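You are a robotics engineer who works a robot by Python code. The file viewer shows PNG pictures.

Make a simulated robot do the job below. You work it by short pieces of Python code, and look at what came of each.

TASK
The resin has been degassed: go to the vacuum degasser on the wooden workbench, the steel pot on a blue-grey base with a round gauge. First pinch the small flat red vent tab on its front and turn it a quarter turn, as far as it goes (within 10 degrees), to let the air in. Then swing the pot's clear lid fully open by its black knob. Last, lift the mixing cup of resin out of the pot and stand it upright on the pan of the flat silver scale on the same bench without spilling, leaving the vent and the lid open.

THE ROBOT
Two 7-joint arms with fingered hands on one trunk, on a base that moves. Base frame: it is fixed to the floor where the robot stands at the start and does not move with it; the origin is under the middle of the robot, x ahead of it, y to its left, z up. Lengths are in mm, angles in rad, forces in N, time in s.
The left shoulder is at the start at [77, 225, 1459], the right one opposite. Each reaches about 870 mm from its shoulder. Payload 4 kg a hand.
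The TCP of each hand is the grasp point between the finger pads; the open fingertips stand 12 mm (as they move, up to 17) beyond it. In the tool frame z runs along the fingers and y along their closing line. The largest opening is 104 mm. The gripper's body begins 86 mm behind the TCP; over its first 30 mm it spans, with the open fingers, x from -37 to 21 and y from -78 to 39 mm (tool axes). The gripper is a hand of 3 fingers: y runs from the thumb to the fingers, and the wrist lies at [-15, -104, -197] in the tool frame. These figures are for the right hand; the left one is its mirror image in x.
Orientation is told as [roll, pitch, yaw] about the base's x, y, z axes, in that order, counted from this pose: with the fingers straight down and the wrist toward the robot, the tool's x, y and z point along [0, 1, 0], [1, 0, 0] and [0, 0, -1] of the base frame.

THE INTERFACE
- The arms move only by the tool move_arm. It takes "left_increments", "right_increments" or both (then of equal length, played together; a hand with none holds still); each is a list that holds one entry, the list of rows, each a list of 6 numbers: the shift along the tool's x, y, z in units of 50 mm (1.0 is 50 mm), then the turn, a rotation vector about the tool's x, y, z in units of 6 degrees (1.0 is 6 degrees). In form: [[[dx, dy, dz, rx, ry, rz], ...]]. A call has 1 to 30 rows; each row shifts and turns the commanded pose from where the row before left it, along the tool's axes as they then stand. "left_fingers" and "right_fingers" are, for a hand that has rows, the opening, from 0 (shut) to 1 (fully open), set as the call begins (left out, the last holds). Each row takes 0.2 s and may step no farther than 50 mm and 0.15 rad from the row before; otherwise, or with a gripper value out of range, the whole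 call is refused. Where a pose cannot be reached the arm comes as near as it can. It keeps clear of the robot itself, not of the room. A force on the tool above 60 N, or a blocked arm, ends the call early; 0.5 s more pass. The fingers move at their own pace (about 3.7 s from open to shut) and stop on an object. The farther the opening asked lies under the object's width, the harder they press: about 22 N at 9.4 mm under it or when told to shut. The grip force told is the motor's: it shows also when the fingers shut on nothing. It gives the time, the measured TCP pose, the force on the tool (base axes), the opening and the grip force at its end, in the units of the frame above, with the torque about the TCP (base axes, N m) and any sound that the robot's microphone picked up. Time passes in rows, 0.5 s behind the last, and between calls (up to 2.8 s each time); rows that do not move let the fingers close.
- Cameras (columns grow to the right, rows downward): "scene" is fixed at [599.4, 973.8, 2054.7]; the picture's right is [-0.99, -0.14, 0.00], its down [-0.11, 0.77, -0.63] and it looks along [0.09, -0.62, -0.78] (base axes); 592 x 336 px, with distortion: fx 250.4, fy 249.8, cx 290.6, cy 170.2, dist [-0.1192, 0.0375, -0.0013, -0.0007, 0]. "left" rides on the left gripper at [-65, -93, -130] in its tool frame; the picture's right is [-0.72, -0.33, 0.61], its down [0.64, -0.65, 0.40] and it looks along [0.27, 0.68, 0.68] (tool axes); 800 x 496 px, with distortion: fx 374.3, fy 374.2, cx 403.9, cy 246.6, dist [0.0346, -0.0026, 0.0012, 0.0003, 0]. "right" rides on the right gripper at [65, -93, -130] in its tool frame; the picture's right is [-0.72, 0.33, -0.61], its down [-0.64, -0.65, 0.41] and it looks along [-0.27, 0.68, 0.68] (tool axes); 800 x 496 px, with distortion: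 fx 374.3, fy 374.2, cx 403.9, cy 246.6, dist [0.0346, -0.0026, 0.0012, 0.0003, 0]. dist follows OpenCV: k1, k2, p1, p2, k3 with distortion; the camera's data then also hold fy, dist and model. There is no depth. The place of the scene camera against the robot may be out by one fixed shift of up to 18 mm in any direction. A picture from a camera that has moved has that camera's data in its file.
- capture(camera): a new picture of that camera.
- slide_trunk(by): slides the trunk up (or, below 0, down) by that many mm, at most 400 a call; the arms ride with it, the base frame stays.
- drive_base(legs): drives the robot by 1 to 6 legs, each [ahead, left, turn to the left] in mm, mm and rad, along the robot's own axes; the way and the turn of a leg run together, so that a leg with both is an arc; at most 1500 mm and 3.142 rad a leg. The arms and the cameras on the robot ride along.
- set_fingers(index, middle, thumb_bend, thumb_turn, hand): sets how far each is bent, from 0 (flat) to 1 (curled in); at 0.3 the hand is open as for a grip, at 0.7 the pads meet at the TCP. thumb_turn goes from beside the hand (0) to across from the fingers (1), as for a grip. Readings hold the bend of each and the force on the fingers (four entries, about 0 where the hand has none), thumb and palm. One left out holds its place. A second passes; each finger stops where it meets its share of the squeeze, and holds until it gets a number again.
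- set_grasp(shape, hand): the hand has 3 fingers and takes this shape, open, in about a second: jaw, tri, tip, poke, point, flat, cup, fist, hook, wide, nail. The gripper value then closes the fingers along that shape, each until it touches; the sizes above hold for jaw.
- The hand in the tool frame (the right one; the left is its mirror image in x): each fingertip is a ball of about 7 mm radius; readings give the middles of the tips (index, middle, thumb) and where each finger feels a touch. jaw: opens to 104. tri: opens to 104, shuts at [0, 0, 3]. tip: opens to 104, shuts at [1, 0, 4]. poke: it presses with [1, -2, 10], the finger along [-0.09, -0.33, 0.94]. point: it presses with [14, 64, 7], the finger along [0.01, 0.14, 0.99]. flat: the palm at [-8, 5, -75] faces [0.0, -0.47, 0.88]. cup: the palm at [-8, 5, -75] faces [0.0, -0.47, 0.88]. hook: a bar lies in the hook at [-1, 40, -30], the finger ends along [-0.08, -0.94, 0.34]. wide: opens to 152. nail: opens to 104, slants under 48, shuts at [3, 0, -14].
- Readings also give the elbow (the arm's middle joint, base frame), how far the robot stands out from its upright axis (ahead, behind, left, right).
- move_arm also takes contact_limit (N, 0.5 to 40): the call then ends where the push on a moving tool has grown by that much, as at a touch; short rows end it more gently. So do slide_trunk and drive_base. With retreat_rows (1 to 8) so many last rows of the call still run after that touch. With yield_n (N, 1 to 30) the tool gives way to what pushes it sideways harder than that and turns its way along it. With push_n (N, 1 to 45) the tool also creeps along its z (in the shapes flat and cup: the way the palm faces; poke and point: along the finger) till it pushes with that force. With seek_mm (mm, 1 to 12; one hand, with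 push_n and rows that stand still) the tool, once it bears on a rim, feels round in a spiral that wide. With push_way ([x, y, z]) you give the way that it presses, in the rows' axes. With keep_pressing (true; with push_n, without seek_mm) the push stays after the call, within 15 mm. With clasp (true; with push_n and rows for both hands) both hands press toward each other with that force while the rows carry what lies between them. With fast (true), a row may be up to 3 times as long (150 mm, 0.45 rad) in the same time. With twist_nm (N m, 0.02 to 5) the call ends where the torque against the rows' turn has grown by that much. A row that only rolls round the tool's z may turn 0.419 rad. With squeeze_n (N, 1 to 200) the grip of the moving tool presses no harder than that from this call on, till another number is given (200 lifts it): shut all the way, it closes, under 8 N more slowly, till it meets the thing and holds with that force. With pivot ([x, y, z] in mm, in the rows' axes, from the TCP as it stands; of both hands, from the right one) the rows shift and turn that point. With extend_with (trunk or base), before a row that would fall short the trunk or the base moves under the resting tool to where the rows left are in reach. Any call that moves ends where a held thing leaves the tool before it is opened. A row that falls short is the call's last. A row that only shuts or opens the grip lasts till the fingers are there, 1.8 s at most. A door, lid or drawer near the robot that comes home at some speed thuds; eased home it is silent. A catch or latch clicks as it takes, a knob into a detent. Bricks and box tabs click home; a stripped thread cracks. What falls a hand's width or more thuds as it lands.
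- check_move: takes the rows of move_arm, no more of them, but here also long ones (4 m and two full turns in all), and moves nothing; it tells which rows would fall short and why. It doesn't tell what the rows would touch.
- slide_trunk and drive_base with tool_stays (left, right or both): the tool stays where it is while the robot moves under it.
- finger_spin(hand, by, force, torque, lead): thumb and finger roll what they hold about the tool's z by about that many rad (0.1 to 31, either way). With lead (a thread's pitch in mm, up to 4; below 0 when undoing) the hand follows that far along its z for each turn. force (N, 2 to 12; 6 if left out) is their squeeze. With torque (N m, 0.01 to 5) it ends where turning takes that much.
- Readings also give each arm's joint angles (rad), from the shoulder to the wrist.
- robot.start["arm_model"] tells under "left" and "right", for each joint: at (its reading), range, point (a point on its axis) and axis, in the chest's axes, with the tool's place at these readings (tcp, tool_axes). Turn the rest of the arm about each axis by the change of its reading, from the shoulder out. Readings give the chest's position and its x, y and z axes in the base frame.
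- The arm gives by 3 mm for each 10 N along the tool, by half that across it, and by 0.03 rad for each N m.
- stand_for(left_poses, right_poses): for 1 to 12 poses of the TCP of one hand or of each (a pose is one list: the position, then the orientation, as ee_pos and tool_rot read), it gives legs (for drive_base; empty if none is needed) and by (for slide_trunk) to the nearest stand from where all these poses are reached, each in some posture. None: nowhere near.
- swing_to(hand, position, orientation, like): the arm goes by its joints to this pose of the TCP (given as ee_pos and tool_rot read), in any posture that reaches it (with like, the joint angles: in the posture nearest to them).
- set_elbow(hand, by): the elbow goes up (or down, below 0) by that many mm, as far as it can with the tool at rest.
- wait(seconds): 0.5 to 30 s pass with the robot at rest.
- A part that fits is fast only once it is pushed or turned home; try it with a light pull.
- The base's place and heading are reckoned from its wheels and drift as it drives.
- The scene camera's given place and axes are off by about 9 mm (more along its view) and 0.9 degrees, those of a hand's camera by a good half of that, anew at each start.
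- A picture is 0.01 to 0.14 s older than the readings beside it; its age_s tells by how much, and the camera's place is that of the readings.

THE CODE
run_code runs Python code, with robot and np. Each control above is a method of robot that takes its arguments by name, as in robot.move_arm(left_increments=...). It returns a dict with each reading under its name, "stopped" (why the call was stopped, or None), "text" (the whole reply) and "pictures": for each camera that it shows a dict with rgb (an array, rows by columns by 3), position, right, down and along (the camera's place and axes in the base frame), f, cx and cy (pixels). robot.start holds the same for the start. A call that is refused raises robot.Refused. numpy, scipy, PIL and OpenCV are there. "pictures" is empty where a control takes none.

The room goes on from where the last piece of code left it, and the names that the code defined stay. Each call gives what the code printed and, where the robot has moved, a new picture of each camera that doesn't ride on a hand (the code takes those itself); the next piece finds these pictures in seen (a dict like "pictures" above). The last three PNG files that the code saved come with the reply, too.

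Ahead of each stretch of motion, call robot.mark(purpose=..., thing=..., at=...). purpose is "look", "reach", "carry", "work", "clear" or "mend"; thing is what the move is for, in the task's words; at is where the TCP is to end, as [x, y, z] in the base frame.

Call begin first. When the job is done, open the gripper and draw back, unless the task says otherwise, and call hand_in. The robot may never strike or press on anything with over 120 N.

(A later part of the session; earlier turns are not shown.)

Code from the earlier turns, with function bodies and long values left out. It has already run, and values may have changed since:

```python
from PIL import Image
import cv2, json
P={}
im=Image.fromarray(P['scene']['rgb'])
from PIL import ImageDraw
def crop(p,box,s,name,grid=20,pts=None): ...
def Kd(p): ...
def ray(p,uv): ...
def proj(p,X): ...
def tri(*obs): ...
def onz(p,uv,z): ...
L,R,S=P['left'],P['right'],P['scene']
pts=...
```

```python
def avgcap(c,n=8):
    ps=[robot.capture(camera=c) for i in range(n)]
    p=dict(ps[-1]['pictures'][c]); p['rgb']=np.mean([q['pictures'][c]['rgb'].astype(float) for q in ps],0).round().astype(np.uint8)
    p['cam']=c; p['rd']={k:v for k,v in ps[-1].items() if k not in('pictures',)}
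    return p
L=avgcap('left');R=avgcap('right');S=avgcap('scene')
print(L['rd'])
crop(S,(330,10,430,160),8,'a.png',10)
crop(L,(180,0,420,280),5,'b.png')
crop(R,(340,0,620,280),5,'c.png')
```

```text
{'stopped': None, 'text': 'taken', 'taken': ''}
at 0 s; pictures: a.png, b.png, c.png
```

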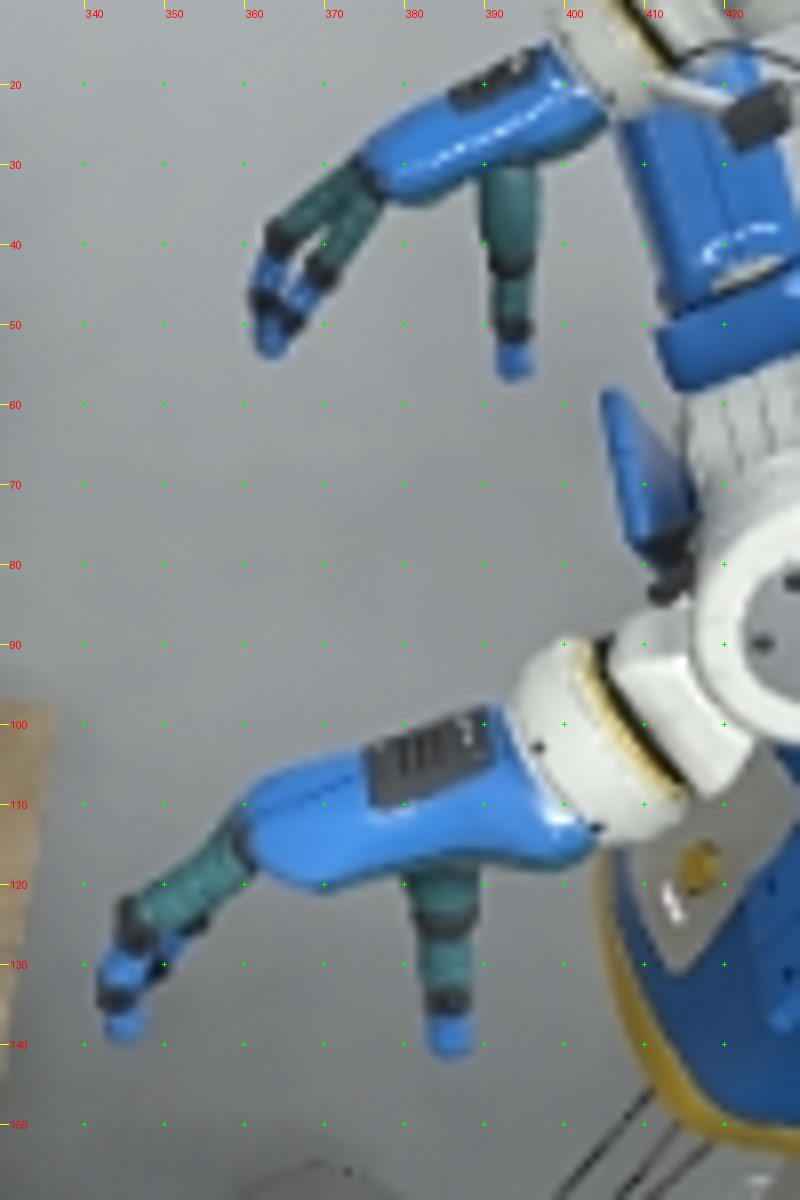

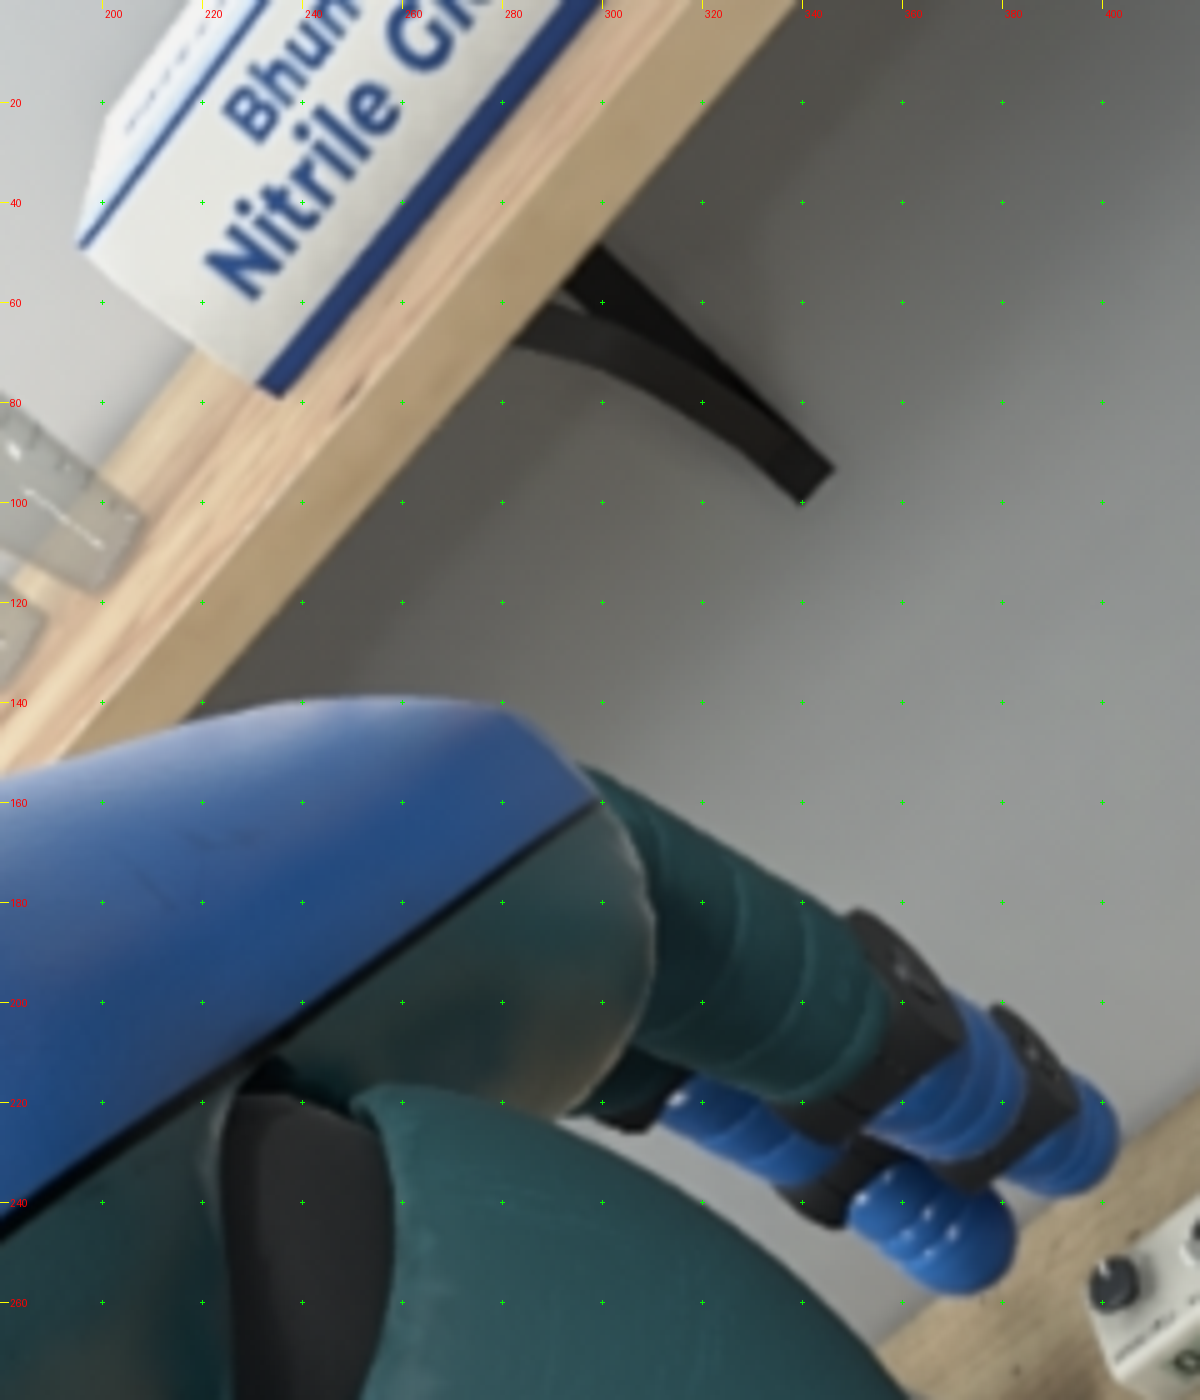

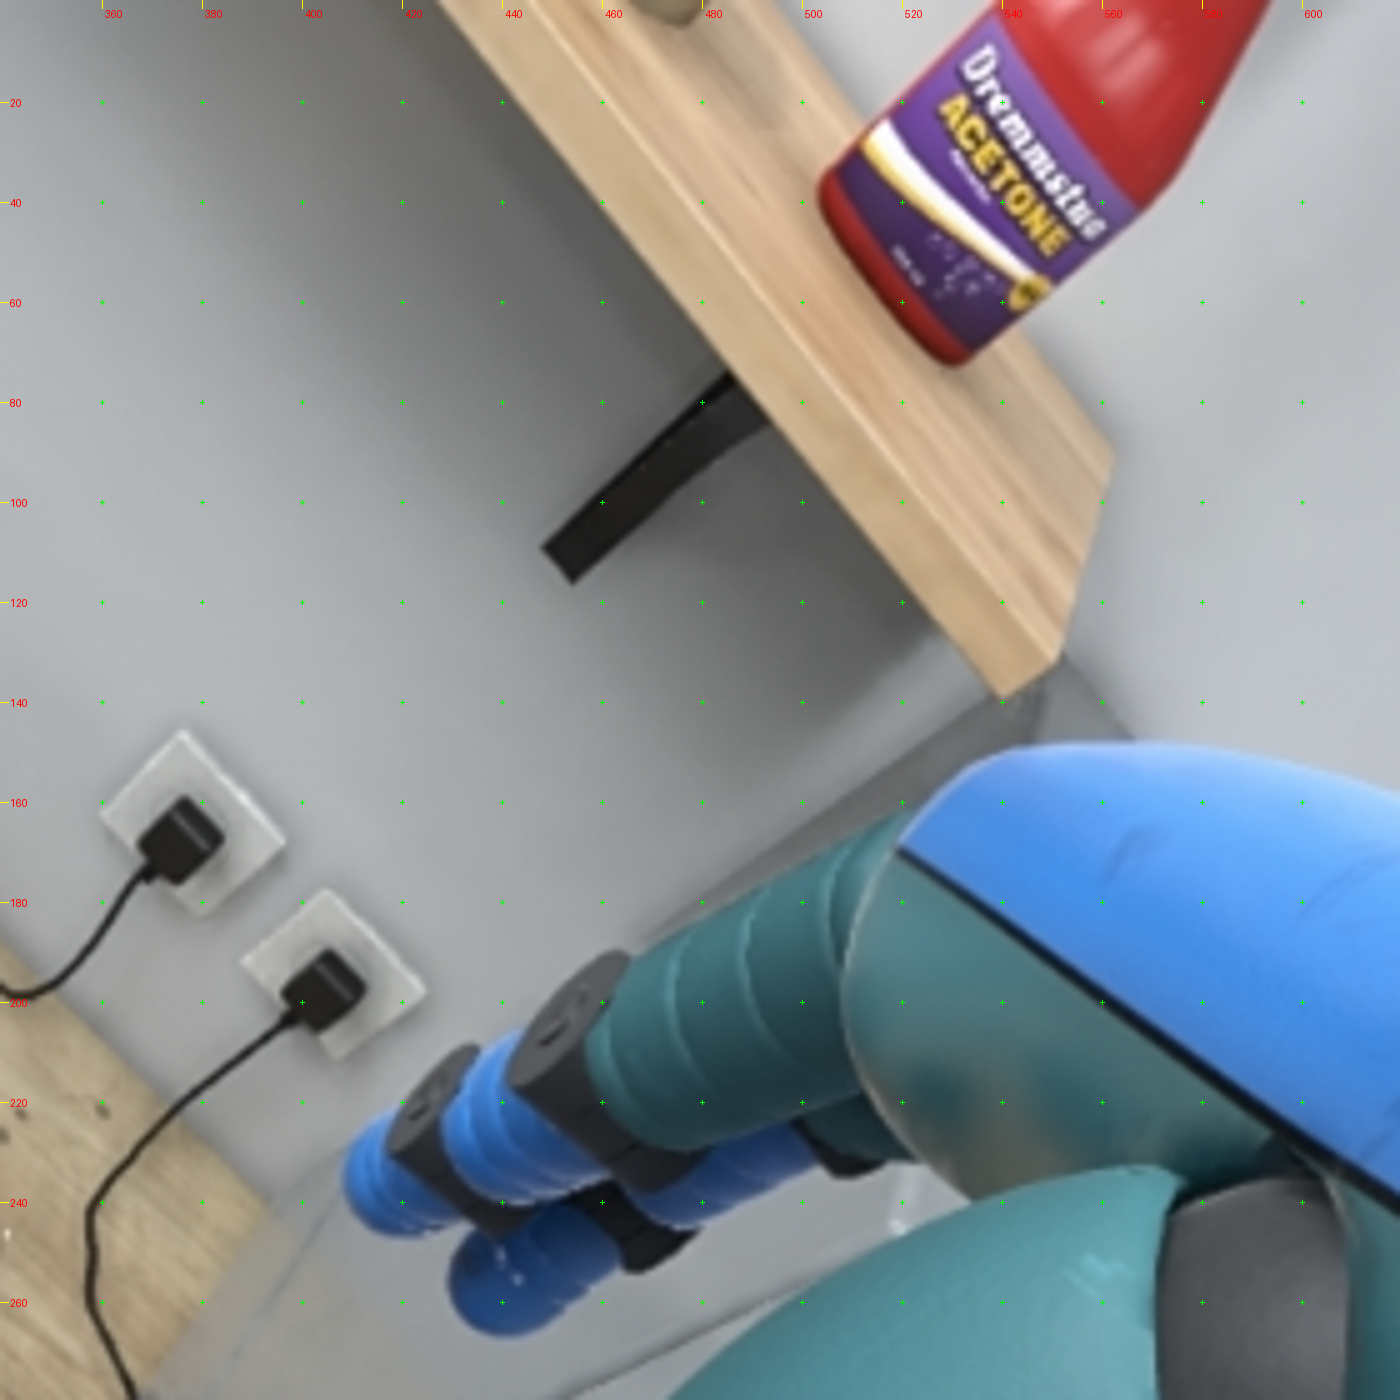

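```python
from scipy.spatial.transform import Rotation as Rot
from scipy.optimize import least_squares
R0=np.array([[0,1,0],[1,0,0],[0,0,-1.]]).T
def rpy2R(r): return Rot.from_euler('xyz',r).as_matrix()@R0
def R2rpy(M): return Rot.from_matrix(M@R0.T).as_euler('xyz')
st=robot.start
def tips(rd,h): 
    return np.array(rd[h+'_ee_pos'])+np.array(rd[h+'_fingertips'])@rpy2R(rd[h+'_tool_rot']).T
tl,tr=tips(st,'left'),tips(st,'right')
known=[(L,(391.5,226.5),tl[0],1.5),(L,(371.5,247),tl[1],1.5),(R,(420.5,235),tr[0],1.5),(R,(440.5,255.5),tr[1],1.5),
(S,(385.5,139),tl[2],1),(S,(345,137.5),tl[1],1),(S,(393.7,54.8),tr[2],1),(S,(363.3,52),tr[0],1)]
for p,uv,X,s in known: print(p['cam'],uv,proj(p,X).round(1))
CAL={c:np.zeros(6) for c in['left','right','scene']}
def cor(p,cal=None):
    c=(cal or CAL)[p['cam']]
    M=np.array([p['right'],p['down'],p['along']]).T
    U,_,Vt=np.linalg.svd(M);M=U@Vt
    q=dict(p);q['position']=p['position']+M@c[:3]
    M2=M@Rot.from_rotvec(np.radians(c[3:])).as_matrix()
    q['right'],q['down'],q['along']=M2.T
    return q
obs={
'knobtop':[(L,(559.3,161.5)),(R,(204.5,115.5)),(S,(273.5,162))],
'knobfoot':[(L,(564,171)),(R,(200.3,125.5))],
'hingeL':[(L,(482.5,125.5)),(R,(261.3,69.5))],
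'hingeR':[(L,(525,89.5)),(R,(298,106.5))],
'baseFL_top':[(L,(541,304)),(R,(50,128.5)),(S,(285.5,218))],
'baseFR_top':[(L,(732,190)),(R,(212,261.5)),(S,(299.3,164))],
'baseBL_top':[(L,(471,196)),(S,(217.5,204))],
'baseFL_bot':[(L,(560,320)),(R,(50,161.5)),(S,(285.5,227.5))],
'baseFR_bot':[(L,(734.5,220)),(R,(199,280.5))],
'tabtop':[(L,(707.5,229.5)),(R,(174,254.8)),(S,(301.5,175.5))],
'tabfront':[(L,(713.7,239.5)),(R,(167.3,262.5))],
'gauge':[(L,(639,268.5)),(R,(127,216))],
'brushferrule':[(L,(666.5,318)),(R,(77.5,246.8)),(S,(308,205))],
'brush2ferrule':[(R,(261.5,315)),(S,(298,156.8))],
'knot1':[(L,(701.5,277)),(R,(135.5,268)),(S,(304.3,192))],
'knot2':[(L,(735,304)),(R,(107.8,291)),(S,(315.2,193.3))],
'knot3':[(L,(741,121.7)),(R,(292.5,277.8))],
'knot4':[(L,(444.4,302.4)),(S,(232.3,262.3))],
'knot5':[(L,(511.4,298.6)),(S,(261.4,236)),(R,(52.5,45.3))],
'knot6':[(L,(509.5,419)),(S,(300.2,271))],
'knot7':[(L,(653.8,72.3)),(R,(339.6,226.4))],
'knot8':[(L,(647.3,48.8)),(R,(360,221.5))],
'knot9':[(R,(224.3,328.2)),(S,(308,164.2))],
'knotring':[(L,(408.7,328.6)),(S,(223.3,290.2))],
'scalebtn':[(L,(493.2,380.7)),(S,(284.7,264.3))],
'glove1':[(L,(195,48.5)),(S,(154.5,130))],
'glove2':[(L,(235.5,79.3)),(S,(155.3,146.3))],
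'shelfR':[(R,(551,131.5)),(S,(254.7,40.3))],
'shelfRB':[(R,(562.5,91)),(S,(209.5,37))],
'cuprim':[(L,(550.5,163.5)),(R,(226,130.5))],
}
del obs['glove1']; del obs['shelfRB']
def fproj(p,X):
    v=X-p['position'];z=v@p['along'];x=v@p['right']/z;y=v@p['down']/z
    k1,k2,p1,p2,k3=p['dist'];r2=x*x+y*y;f=1+k1*r2+k2*r2*r2
    xd=x*f+2*p1*x*y+p2*(r2+2*x*x);yd=y*f+p1*(r2+2*y*y)+2*p2*x*y
    return np.stack([p['f']*xd+p['cx'],p['fy']*yd+p['cy']],-1)
def BA(obs,known,verbose=True,extra=None):
    global CAL
    names=list(obs);X0=[tri(*[(cor(p),uv) for p,uv in obs[n]])[0] for n in names]
    cams=['left','right','scene']
    def res(x,rep=False):
        cal={c:x[6*i:6*i+6] for i,c in enumerate(cams)};cache={}
        def g(p):
            if id(p) not in cache: cache[id(p)]=cor(p,cal)
            return cache[id(p)]
        X=dict(zip(names,x[19:].reshape(-1,3)));r=[]
        for c in cams:
            s=np.array([3,3,4,.35,.35,.35]) if c!='scene' else np.array([10,10,12,.6,.6,.6])
            r+=list(cal[c]/s)
        for n in names:
            for p,uv in obs[n]:
                e=fproj(g(p),X[n])-uv;r+=list(e/p.get('sig',0.5))
                if rep and np.abs(e).max()>1.2: print('  res',n,p['cam'],uv,e.round(1))
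            if n.startswith('knot'): r.append((X[n][2]-x[18])/0.5)
        for p,uv,Y,s in known:
            e=fproj(g(p),Y)-uv;r+=list(e/s)
            if rep: print('  known',p['cam'],e.round(1))
        if extra: r+=list(extra(X))
        return np.array(r)
    x0=np.r_[np.concatenate([CAL[c] for c in cams]),900,np.ravel(X0)]
    so=least_squares(res,x0,loss='soft_l1',f_scale=2,x_scale='jac')
    CAL={c:so.x[6*i:6*i+6] for i,c in enumerate(cams)}
    sd=np.sqrt(np.diag(np.linalg.inv(so.jac.T@so.jac)))
    X=dict(zip(names,so.x[19:].reshape(-1,3)))
    if verbose:
        res(so.x,True)
        print({c:v.round(2) for c,v in CAL.items()},'bench',so.x[18],sd[18])
        for i,n in enumerate(names): print(n,X[n].round(1),sd[19+3*i:22+3*i].round(1))
    return X
X=BA(obs,known)
```

```text
left (391.5, 226.5) [385.  230.9]
left (371.5, 247) [364.8 249.8]
right (420.5, 235) [422.2 230.4]
right (440.5, 255.5) [442.1 250.9]
scene (385.5, 139) [390.3 140.3]
scene (345, 137.5) [350.7 139. ]
scene (393.7, 54.8) [397.9  56.7]
scene (363.3, 52) [367.9  54.9]
  res knot5 left (511.4, 298.6) [-9.3 10.4]
  res knot5 scene (261.4, 236) [0.2 6.1]
  res knot5 right (52.5, 45.3) [ 1.2 61.5]
  known left [-0.   0.9]
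  known left [-0.5 -0.6]
  known right [-0.2 -0.2]
  known right [-0.1  0.1]
  known scene [-0.7 -0.3]
  known scene [-0.  -0.6]
  known scene [-0.1  0.7]
  known scene [0.2 1.3]
{'left': array([-2.85,  2.12,  1.41,  0.06, -0.22, -0.18]), 'right': array([-2.44, -2.68,  4.03, -0.02,  1.03,  0.08]), 'scene': array([ 6.2 ,  5.42,  7.8 , -0.12,  1.01, -0.59])} bench 896.201502709915 6.3096800267906765
knobtop [ 752.7  258.9 1193.8] [3.6 1.7 3.6]
knobfoot [ 754.8  259.5 1165.3] [3.9 1.8 4.1]
hingeL [ 986.1  291.4 1158.4] [6.5 2.4 5.1]
hingeR [ 977.1  190.6 1159.9] [6.  2.5 4.7]
baseFL_top [ 672.9  431.3 1007. ] [4.  2.4 5.8]
baseFR_top [ 643.   100.9 1013.8] [3.6 2.4 5.3]
baseBL_top [1004.6  408.5 1007.7] [6.8 2.9 6.4]
baseFL_bot [672.5 431.2 905.7] [4.4 2.6 7. ]
baseFR_bot [644.4  98.9 909.6] [4.2 2.8 6.9]
tabtop [624.3 158.1 987.3] [3.6 2.3 5.5]
tabfront [614.4 158.7 966.2] [3.7 2.3 5.9]
gauge [644.7 265.1 962.2] [3.9 2.1 6.2]
brushferrule [572.9 286.5 903.3] [3.7 2.2 6.7]
brush2ferrule [665.5 -47.3 902.4] [4.8 3.8 8.2]
knot1 [600.3 198.8 896.2] [3.8 2.4 6.3]
knot2 [539.7 199.  896.2] [3.4 2.3 6.3]
knot3 [793.  -54.1 896.2] [5.3 4.1 6.3]
knot4 [886.4 638.4 896.2] [6.  4.  6.3]
knot5 [773.3 520.5 896.6] [5.3 4.1 6.3]
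knot6 [572.7 630.9 896.2] [3.8 3.6 6.3]
knot7 [1025.9  -75.5  896.1] [7.5 4.8 6.3]
knot8 [1096.3 -117.9  896.1] [8.3 5.3 6.3]
knot9 [599.2  -2.7 896.2] [3.9 3.3 6.3]
knotring [892.5 764.5 896.1] [6.2 4.8 6.3]
scalebtn [645.5 616.7 913.3] [4.3 3.5 6.8]
glove2 [1029.4  546.5 1543.1] [5.4 2.5 2.6]
shelfR [ 907.1 -163.3 1544.2] [5.  2.9 3. ]
cuprim [ 844.3  251.2 1096.4] [5.  2.1 5.1]
at 0 s; pictures: none, as the robot has not moved
```

```python
obs['knot5']=obs['knot5'][:2]
X=BA(obs,known,verbose=False)
for k in ['knobtop','knobfoot','hingeL','hingeR','tabtop','tabfront','baseFL_top','baseFR_top','baseBL_top','cuprim','knot1','shelfR']: print(k,X[k].round(1))
Lc,Rc,Sc=cor(L),cor(R),cor(S)
zb=X['knot1'][2]
print('front edge',onz(Sc,(336,99),zb),onz(Sc,(320,195),zb),onz(Sc,(300.5,310),zb),onz(Sc,(297,334),zb))
print('wall',onz(Rc,(340,187),zb),onz(Rc,(394,241),zb),onz(Lc,(355,269),zb),onz(Lc,(420,217),zb),onz(Sc,(130,334),zb))
zs=X['shelfR'][2]
print('shelf edge',onz(Rc,(447,0),zs),onz(Lc,(316,0),zs),onz(Lc,(191,150),zs),onz(Sc,(66,334),zs),onz(Sc,(160,170),zs))
def onplane(p,uv,P0,n):
    o,d=ray(p,uv);n=np.array(n,float);return (o+d*((np.array(P0)-o)@n)/(d@n)).round(1)
w0=onz(Rc,(340,187),zb);w1=onz(Lc,(420,217),zb);t=(w1-w0);n=np.array([t[1],-t[0],0]);n/=np.linalg.norm(n);print(n)
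print('bracket',onplane(Lc,(343,97),w0,n),onplane(Rc,(451,112),w0,n), 'shelf under',onplane(Rc,(540,139),X['shelfR'],n))
def circ(pts):
    pts=np.array(pts);A=np.c_[2*pts[:,:2],np.ones(len(pts))];s=np.linalg.lstsq(A,(pts[:,:2]**2).sum(1),rcond=None)[0];r=np.sqrt(s[2]+s[0]**2+s[1]**2)
    return s[:2].round(1),r.round(1),np.abs(np.linalg.norm(pts[:,:2]-s[:2],axis=1)-r).max().round(1)
for z in (1140,1150,1160):
    print(z,'gasket outer',circ([onz(Lc,u,z) for u in[(479.5,167),(500,124),(540,97),(572,90.3),(600,98),(616,124),(600,168),(560,197),(525,205.5),(495,199)]]),
      circ([onz(Rc,u,z) for u in[(161,95),(175,67),(200,60.7),(240,71),(280,102),(294.5,137),(285,157),(255,166),(220,159),(180,131)]]))
z=X['cuprim'][2]
print('cup',circ([onz(Lc,u,z) for u in[(529.5,168),(538,153),(553,146),(566,148),(571.5,156),(545,181.3),(533,177)]]),circ([onz(Rc,u,z) for u in[(220,114),(233,118),(243,127.5),(246.5,136),(243,145),(233,147),(219,142),(209,134)]]))
print('scale',[onz(Sc,u,zb+18) for u in[(245,249),(291.5,259),(283,298),(233.5,285)]])
print('lid edge',circ([onz(Lc,u,1165) for u in[(473.5,165),(486,130),(530,91),(570,82),(600,89),(612,101)]]),circ([onz(Rc,u,1165) for u in[(165,65),(180,55),(200,52.5),(230,58),(256,71),(297,119),(300,138)]]))
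print('stick cup',onz(Lc,(479,255),zb), tri((Lc,(473,202.5)),(Sc,(232,200))),tri((Lc,(417,249.5)),(Sc,(218.5,233))))
print('oven',onz(Rc,(321,350),zb),onz(Sc,(299,137),zb))
print('wheels',[onz(Sc,u,40) for u in[(340,257),(399,263),(338,215)]])
print('cup2',onz(Sc,(268,326),zb))
crop(L,(680,205,740,260),16,'a.png',10)
crop(R,(150,230,220,290),14,'b.png',10)
crop(R,(245,55,310,125),14,'c.png',10)
```

```text
knobtop [ 748.5  261.6 1198.3]
knobfoot [ 750.4  262.4 1170.5]
hingeL [ 976.9  294.1 1165.3]
hingeR [ 969.1  194.6 1165.4]
tabtop [620.9 162.9 994.4]
tabfront [611.1 163.7 973.4]
baseFL_top [ 667.9  433.1 1016.5]
baseFR_top [ 639.7  106.1 1019.9]
baseBL_top [ 997.2  410.  1014.2]
cuprim [ 837.6  254.7 1103.5]
knot1 [597.2 203.6 903.6]
shelfR [ 902.3 -159.3 1542.9]
front edge [ 440.5 -685.7  903.6] [510.6 210.6 903.6] [550.8 792.1 903.6] [554.1 882.9 903.6]
wall [1140.3    2.3  903.6] [1120.  -237.1  903.6] [1207.4  863.8  903.6] [1182.6  578.7  903.6] [1210.2  992.5  903.6]
shelf edge [ 924.    92.9 1542.9] [ 941.4  369.5 1542.9] [ 966.2  665.3 1542.9] [ 975.8  996.9 1542.9] [ 971.5  622.5 1542.9]
[ 0.99731804 -0.07318972  0.        ]
bracket [1174.6  469.4 1333.9] [1135.8  -59.6 1333.1] shelf under [ 902.3 -159.2 1522.8]
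1140 gasket outer (array([852.6, 251.7]), np.float64(120.7), np.float64(2.1)) (array([854.5, 259.8]), np.float64(119.3), np.float64(1.1))
1150 gasket outer (array([843.2, 253.7]), np.float64(118.5), np.float64(2.1)) (array([844.9, 256.4]), np.float64(117.3), np.float64(1.1))
1160 gasket outer (array([833.8, 255.7]), np.float64(116.3), np.float64(1.9)) (array([835.3, 252.9]), np.float64(115.3), np.float64(1.1))
cup (array([839.1, 255.2]), np.float64(37.9), np.float64(0.7)) (array([839.6, 254.1]), np.float64(38.0), np.float64(1.2))
scale [array([834.9, 572.6, 921.6]), array([616.4, 587.3, 921.6]), array([629. , 758.3, 921.6]), array([845.7, 738.1, 921.6])]
lid edge (array([847.6, 252.2]), np.float64(121.8), np.float64(2.2)) (array([844.5, 256. ]), np.float64(123.5), np.float64(1.1))
stick cup [928.  494.9 903.6] (array([ 915.9,  411.2, 1076.4]), [1.4, 1.4]) (array([ 927.6,  576.1, 1071.5]), [1.0, 1.0])
oven [ 679.4 -202.   903.6] [ 674.8 -219.3  903.6]
wheels [array([242.8, 219.1,  40. ]), array([-248. ,  212.5,   40. ]), array([ 270.1, -170.5,   40. ])]
cup2 [672.6 870.3 903.6]
at 0 s; pictures: a.png, b.png, c.png
```

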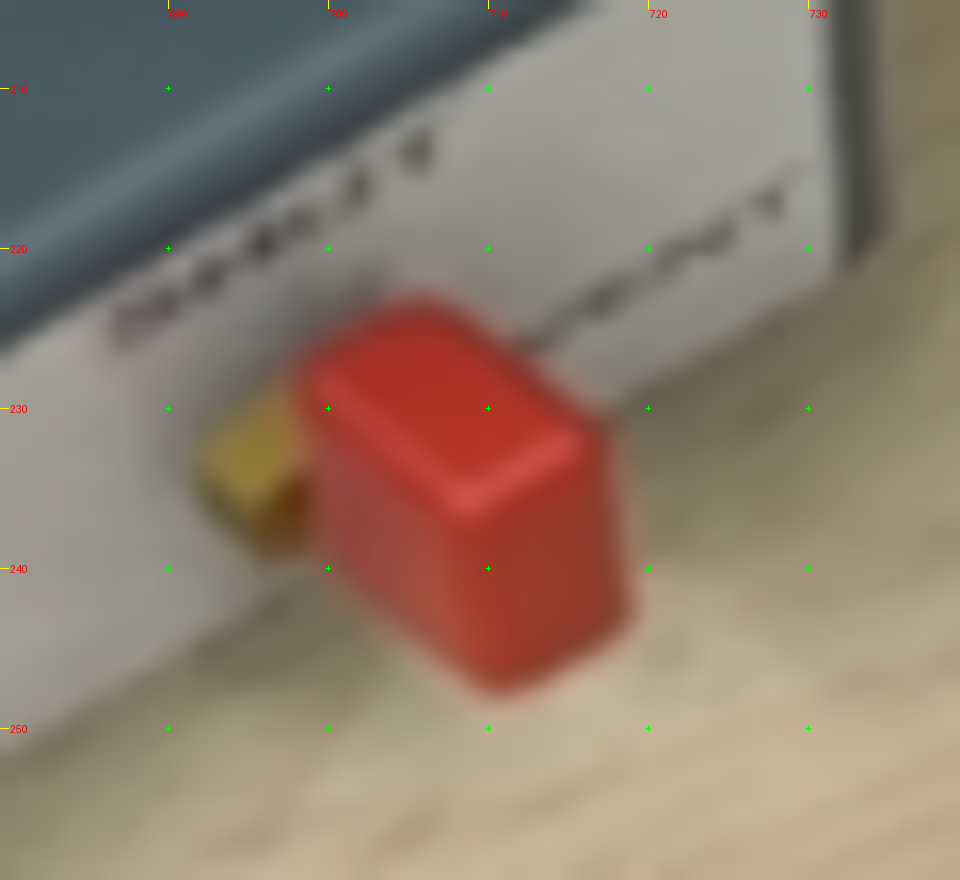

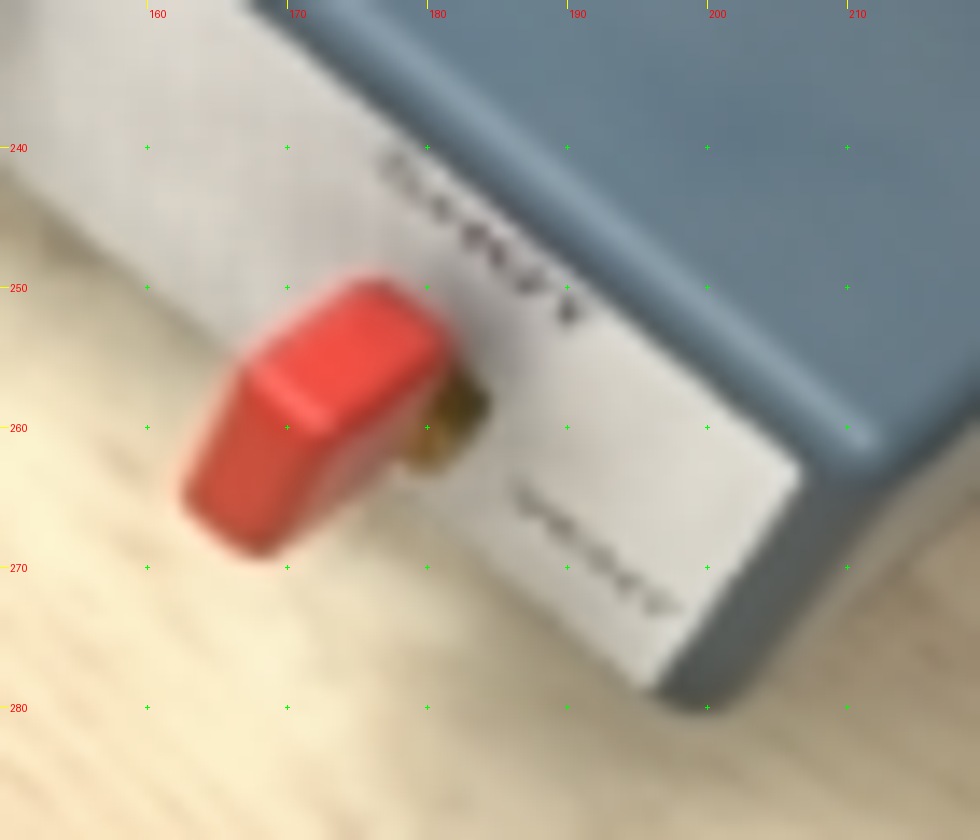

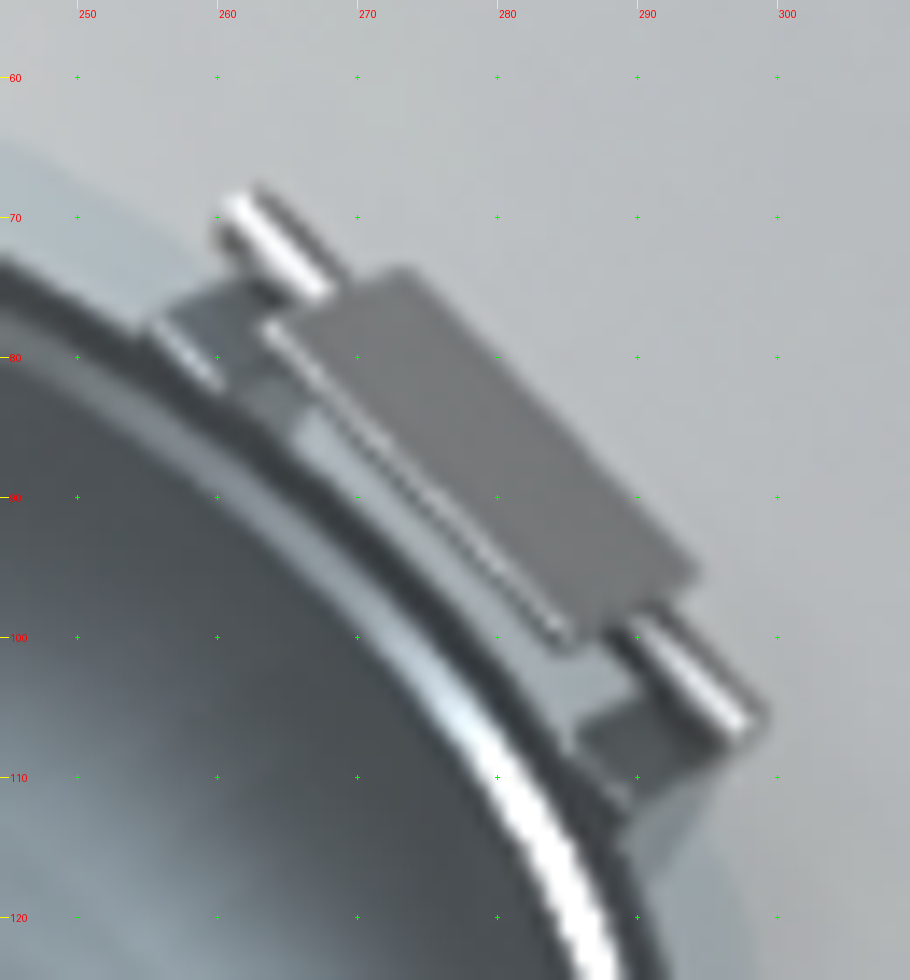

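```python
def gam(p,g=0.6):
    q=dict(p);q['rgb']=(255*(p['rgb']/255.)**g).astype(np.uint8);return q
crop(gam(L),(400,280,800,496),4,'a.png')
crop(gam(R),(0,230,340,496),4,'b.png')
crop(gam(S),(305,120,470,290),7,'c.png',10)
```

```text
at 0 s; pictures: a.png, b.png, c.png
```

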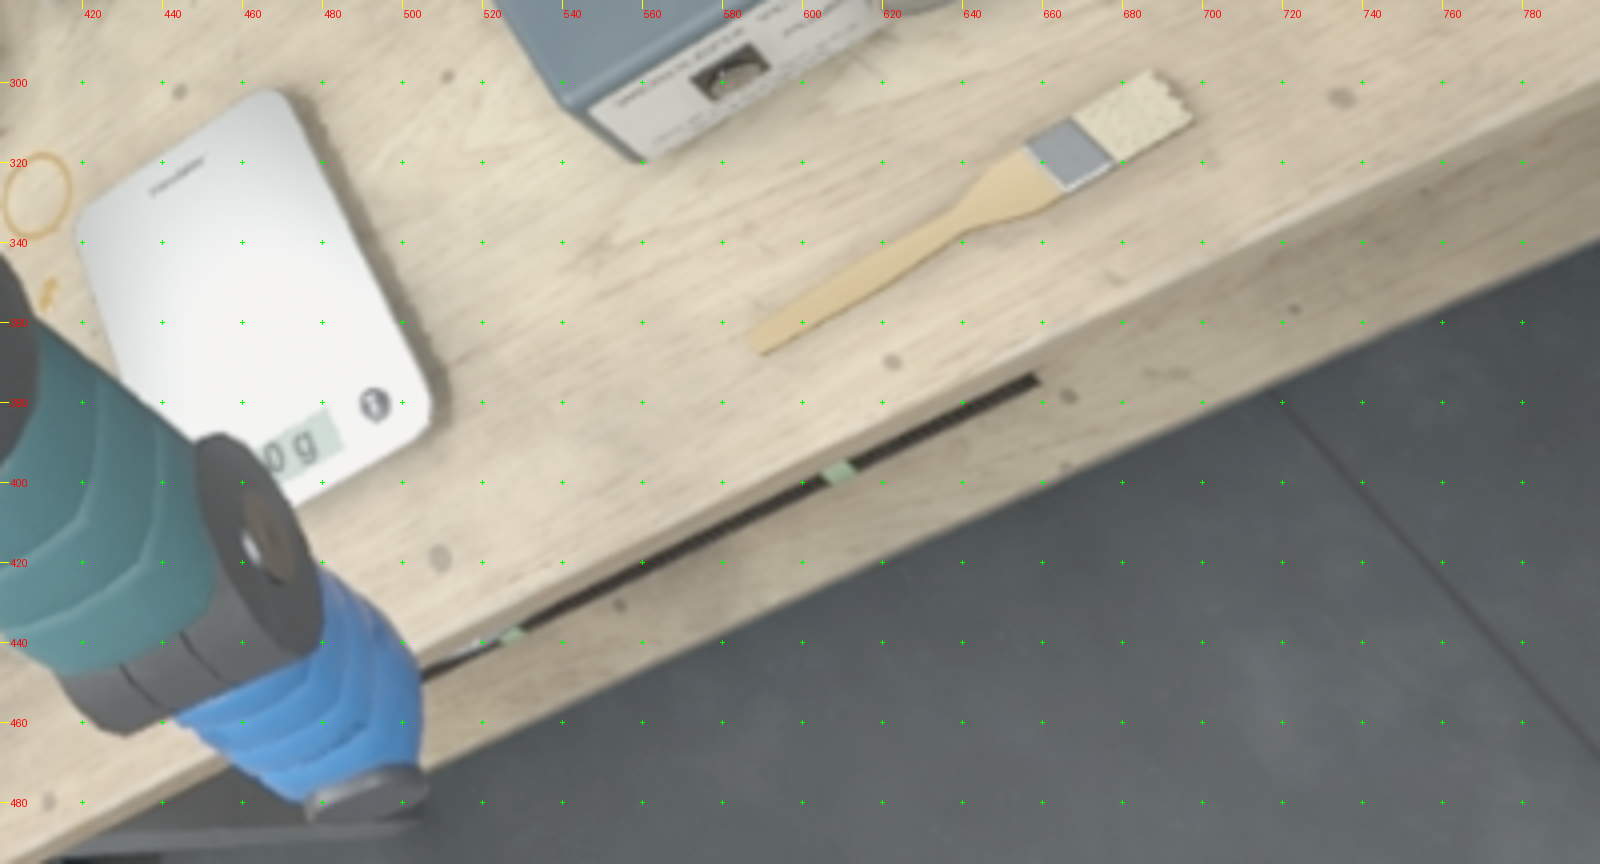

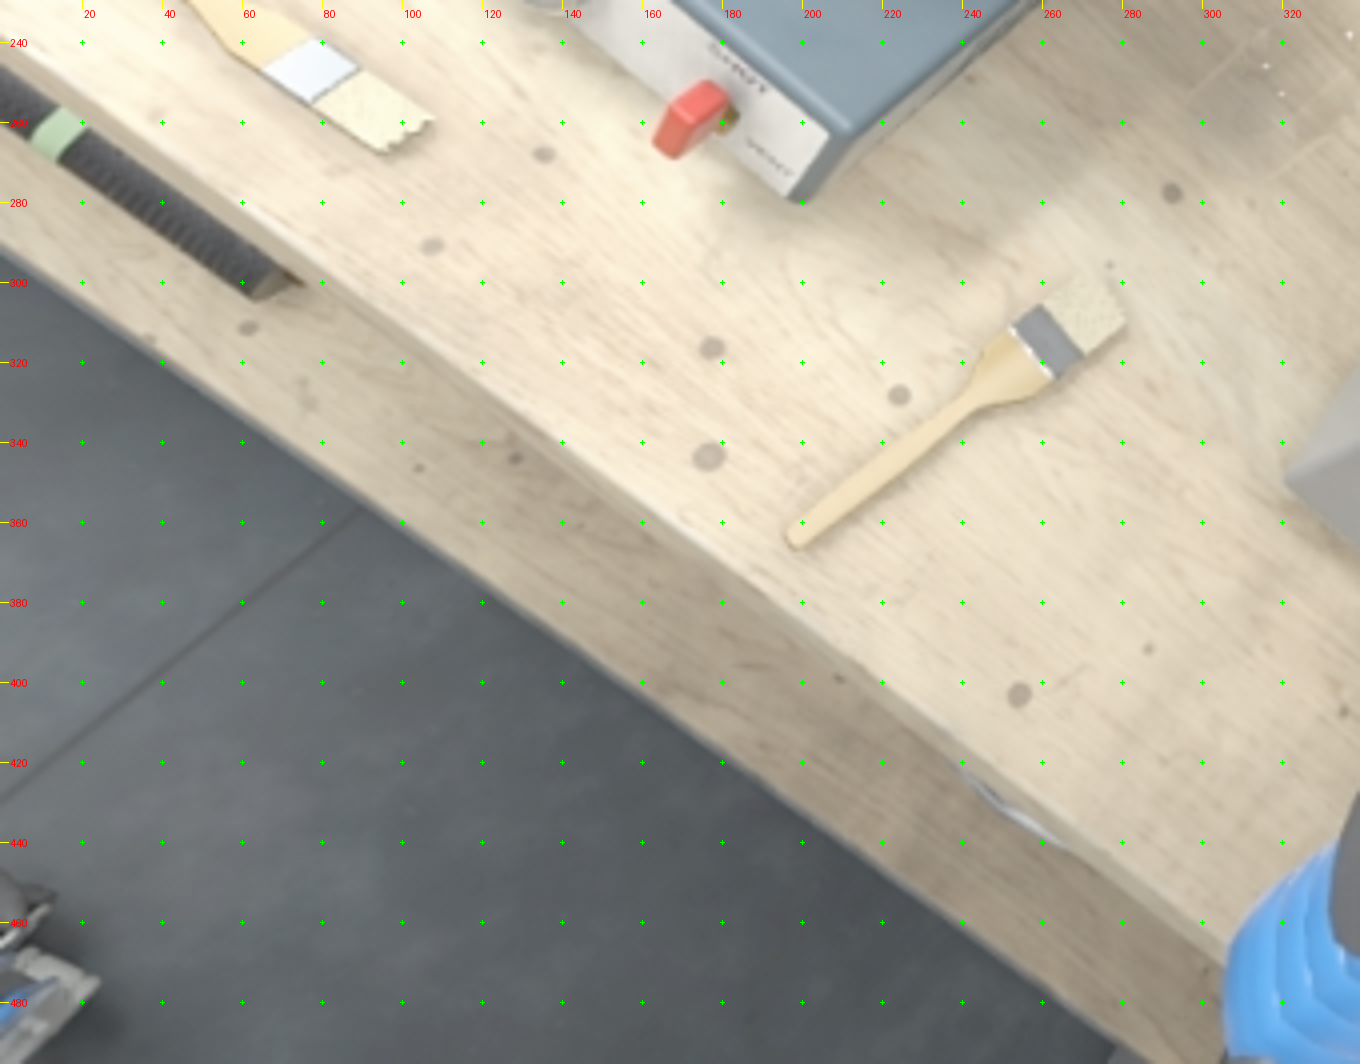

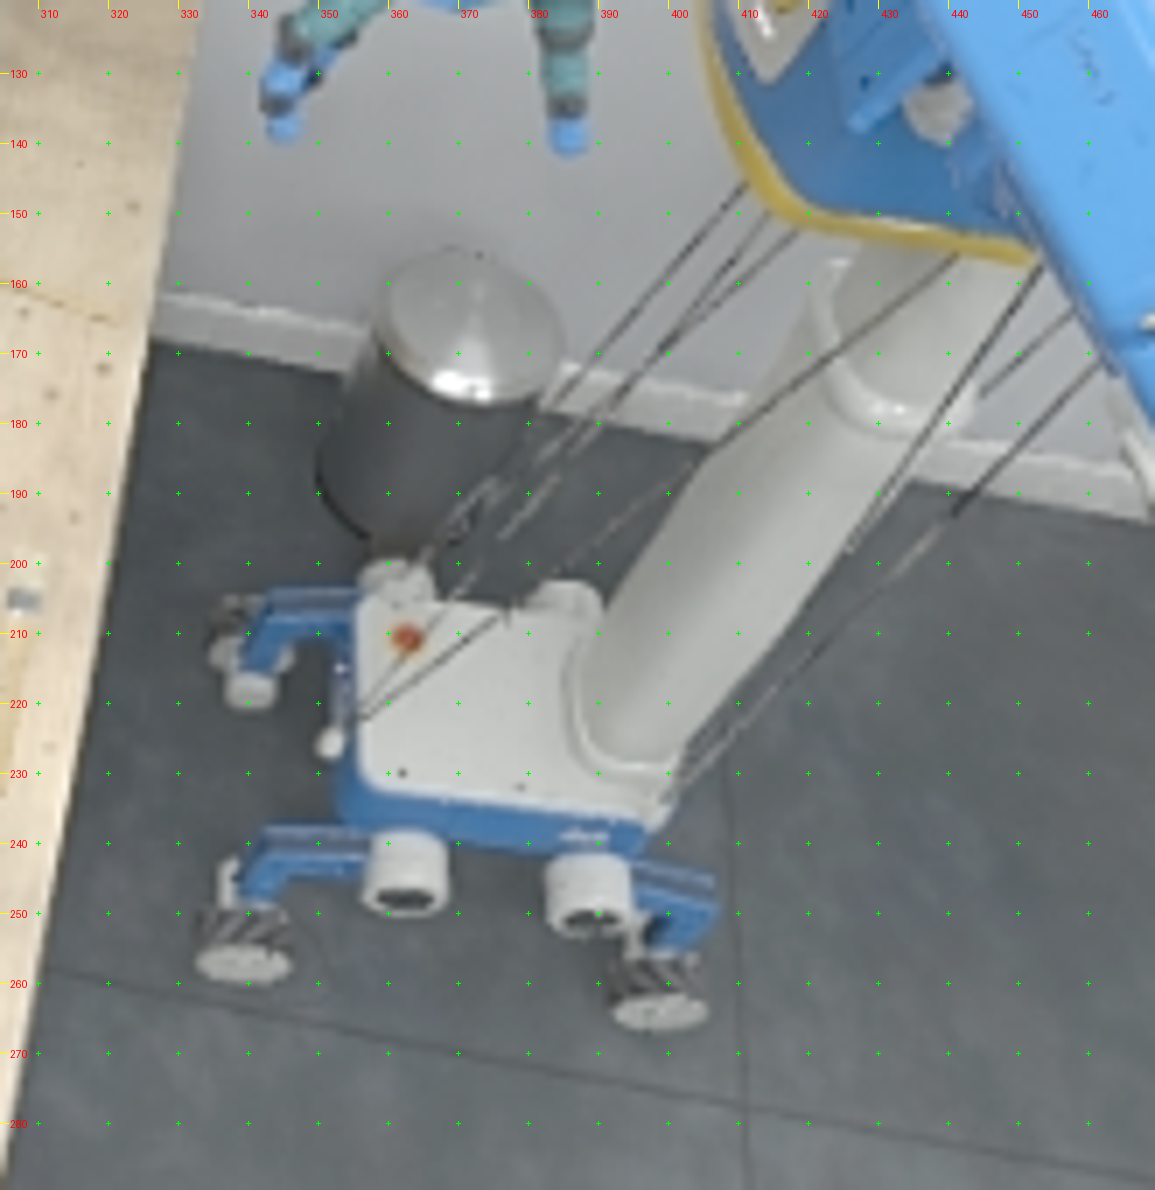

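```python
obs['low1']=[(L,(666.7,378.5)),(R,(61.5,311.4))]
obs['low2']=[(L,(723,356.7)),(R,(128.3,344))]
obs['lowedge']=[(L,(665.7,396.2)),(R,(37,314.5))]
X=BA(obs,known,verbose=False,extra=lambda X:[(X['low1'][2]-X['low2'][2]),(X['low1'][2]-X['lowedge'][2])])
for k in ['knobtop','hingeL','hingeR','tabtop','cuprim','knot1','low1','low2','lowedge']: print(k,X[k].round(1))
print(CAL)
Lc,Rc,Sc=cor(L),cor(R),cor(S)
print('wheel hubs',onz(Sc,(339.3,257.2),50),onz(Sc,(399,264),50),onz(Sc,(332.5,256.5),50))
print('leg top',onplane(Sc,(342,238),[0,170,0],[0,1,0]),onplane(Sc,(362,248),[0,270,0],[0,1,0]),onplane(Sc,(389.5,251),[0,270,0],[0,1,0]))
for z in(150,200,250,300): print(z,onz(Sc,(362,248),z),onz(Sc,(389.5,251),z),onz(Sc,(361,202),z),onz(Sc,(385,205),z),'legs',onz(Sc,(343,238),z),onz(Sc,(344,204.5),z))
print('chest bottom',onplane(Sc,(420,151),[0,130,0],[0,1,0]),onplane(Sc,(405,122),[0,0,0],[0,1,0]))
print('bench legs',onz(Lc,(502,486),0),onz(Rc,(277,494),0))
print('oven top',onplane(Sc,(301,53),[677,-210,0],[0.075,1,0]),'handle',[onplane(Sc,u,[600,-260,0],[0.075,1,0]) for u in[(326,42),(323,70)]])
AM=st['arm_model']
def chain(h,q):
    m=AM[h];T=np.eye(3);t=np.zeros(3);ps=[];ax=[]
    for i in range(7):
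        p=np.array(m['point'][i]);a=np.array(m['axis'][i]);a=a/np.linalg.norm(a)
        ps.append(T@p+t);ax.append(T@a)
        Ri=cv2.Rodrigues(a*(q[i]-m['at'][i]))[0]
        t=T@(p-Ri@p)+t;T=T@Ri
    return T@np.array(m['tcp'])+t,T@np.array(m['tool_axes']).T,np.array(ps),np.array(ax)
for h in('left','right'):
    p,Rr,ps,ax=chain(h,np.zeros(7));print(h,p.round(),Rr.round(2),ps.round(),ax.round(2),sep='\n')
```

```text
knobtop [ 748.8  261.4 1198.1]
hingeL [ 977.4  293.7 1165.1]
hingeR [ 969.3  194.1 1165.3]
tabtop [621.1 162.9 994. ]
cuprim [ 837.9  254.4 1103.3]
knot1 [597.3 203.8 903.3]
low1 [625.4 358.9 234.7]
low2 [639.5 166.  234.4]
lowedge [588.6 394.5 234.7]
{'left': array([-2.62867791,  2.11069366,  2.59762215,  0.02360429, -0.32347641,
        0.03269788]), 'right': array([-0.46261151, -2.13137364,  5.79793899,  0.15789383,  0.53510457,
        0.32554308]), 'scene': array([ 5.00998295,  2.45368731, 13.18088504, -0.23969639,  1.21360795,
       -0.52821942])}
wheel hubs [250.8 226.8  50. ] [-242.4  226.9   50. ] [306.4 227.9  50. ]
leg top [277.8 170.  301. ] [154.4 270.  395.2] [-38.4 270.  396.9]
150 [ 88.8 166.3 150. ] [-133.5  165.5  150. ] [  84.3 -266.5  150. ] [-133.4 -264.5  150. ] legs [242.1  99.9 150. ] [ 237.2 -219.1  150. ]
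200 [102.1 187.4 200. ] [-114.2  186.6  200. ] [  97.8 -233.9  200. ] [-114.2 -231.9  200. ] legs [251.5 122.8 200. ] [ 246.7 -187.8  200. ]
250 [115.5 208.6 250. ] [-95.  207.8 250. ] [ 111.3 -201.3  250. ] [ -94.9 -199.4  250. ] legs [260.8 145.7 250. ] [ 256.1 -156.5  250. ]
300 [128.9 229.7 300. ] [-75.7 229.  300. ] [ 124.8 -168.8  300. ] [ -75.7 -166.9  300. ] legs [270.1 168.6 300. ] [ 265.6 -125.2  300. ]
chest bottom [  90.6  130.  1240.6] [ 159.8    0.  1293.1]
bench legs [ 644.1 1113.3    0. ] [ 524.9 -619.7    0. ]
oven top [ 690.7 -211.  1473.5] handle [array([ 576.7, -258.3, 1517.9]), array([ 574.4, -258.1, 1369. ])]
left
[  34.  209. -859.]
[[ 0.   0.8 -0.6]
 [ 1.   0.   0. ]
 [ 0.  -0.6 -0.8]]
[[  68.  153.    1.]
 [  68.  223.    1.]
 [  68.  223.  -95.]
 [  98.  223. -319.]
 [  68.  223. -421.]
 [  69.  224. -639.]
 [  69.  224. -694.]]
[[ 0.   -0.95 -0.3 ]
 [ 1.   -0.    0.  ]
 [-0.   -0.    1.  ]
 [-0.   -1.   -0.  ]
 [-0.   -0.    1.  ]
 [-0.   -1.   -0.  ]
 [-0.   -0.    1.  ]]
right
[  34. -211. -860.]
[[-0.   0.8 -0.6]
 [ 1.   0.   0. ]
 [ 0.  -0.6 -0.8]]
[[  68. -157.    1.]
 [  68. -227.    1.]
 [  68. -227.  -95.]
 [  98. -227. -319.]
 [  68. -227. -422.]
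 [  69. -226. -639.]
 [  69. -226. -694.]]
[[-0.   -0.96  0.29]
 [-1.   -0.   -0.  ]
 [ 0.    0.   -1.  ]
 [ 0.   -1.   -0.  ]
 [ 0.    0.   -1.  ]
 [ 0.   -1.   -0.  ]
 [ 0.    0.   -1.  ]]
at 0 s; pictures: none, as the robot has not moved
```

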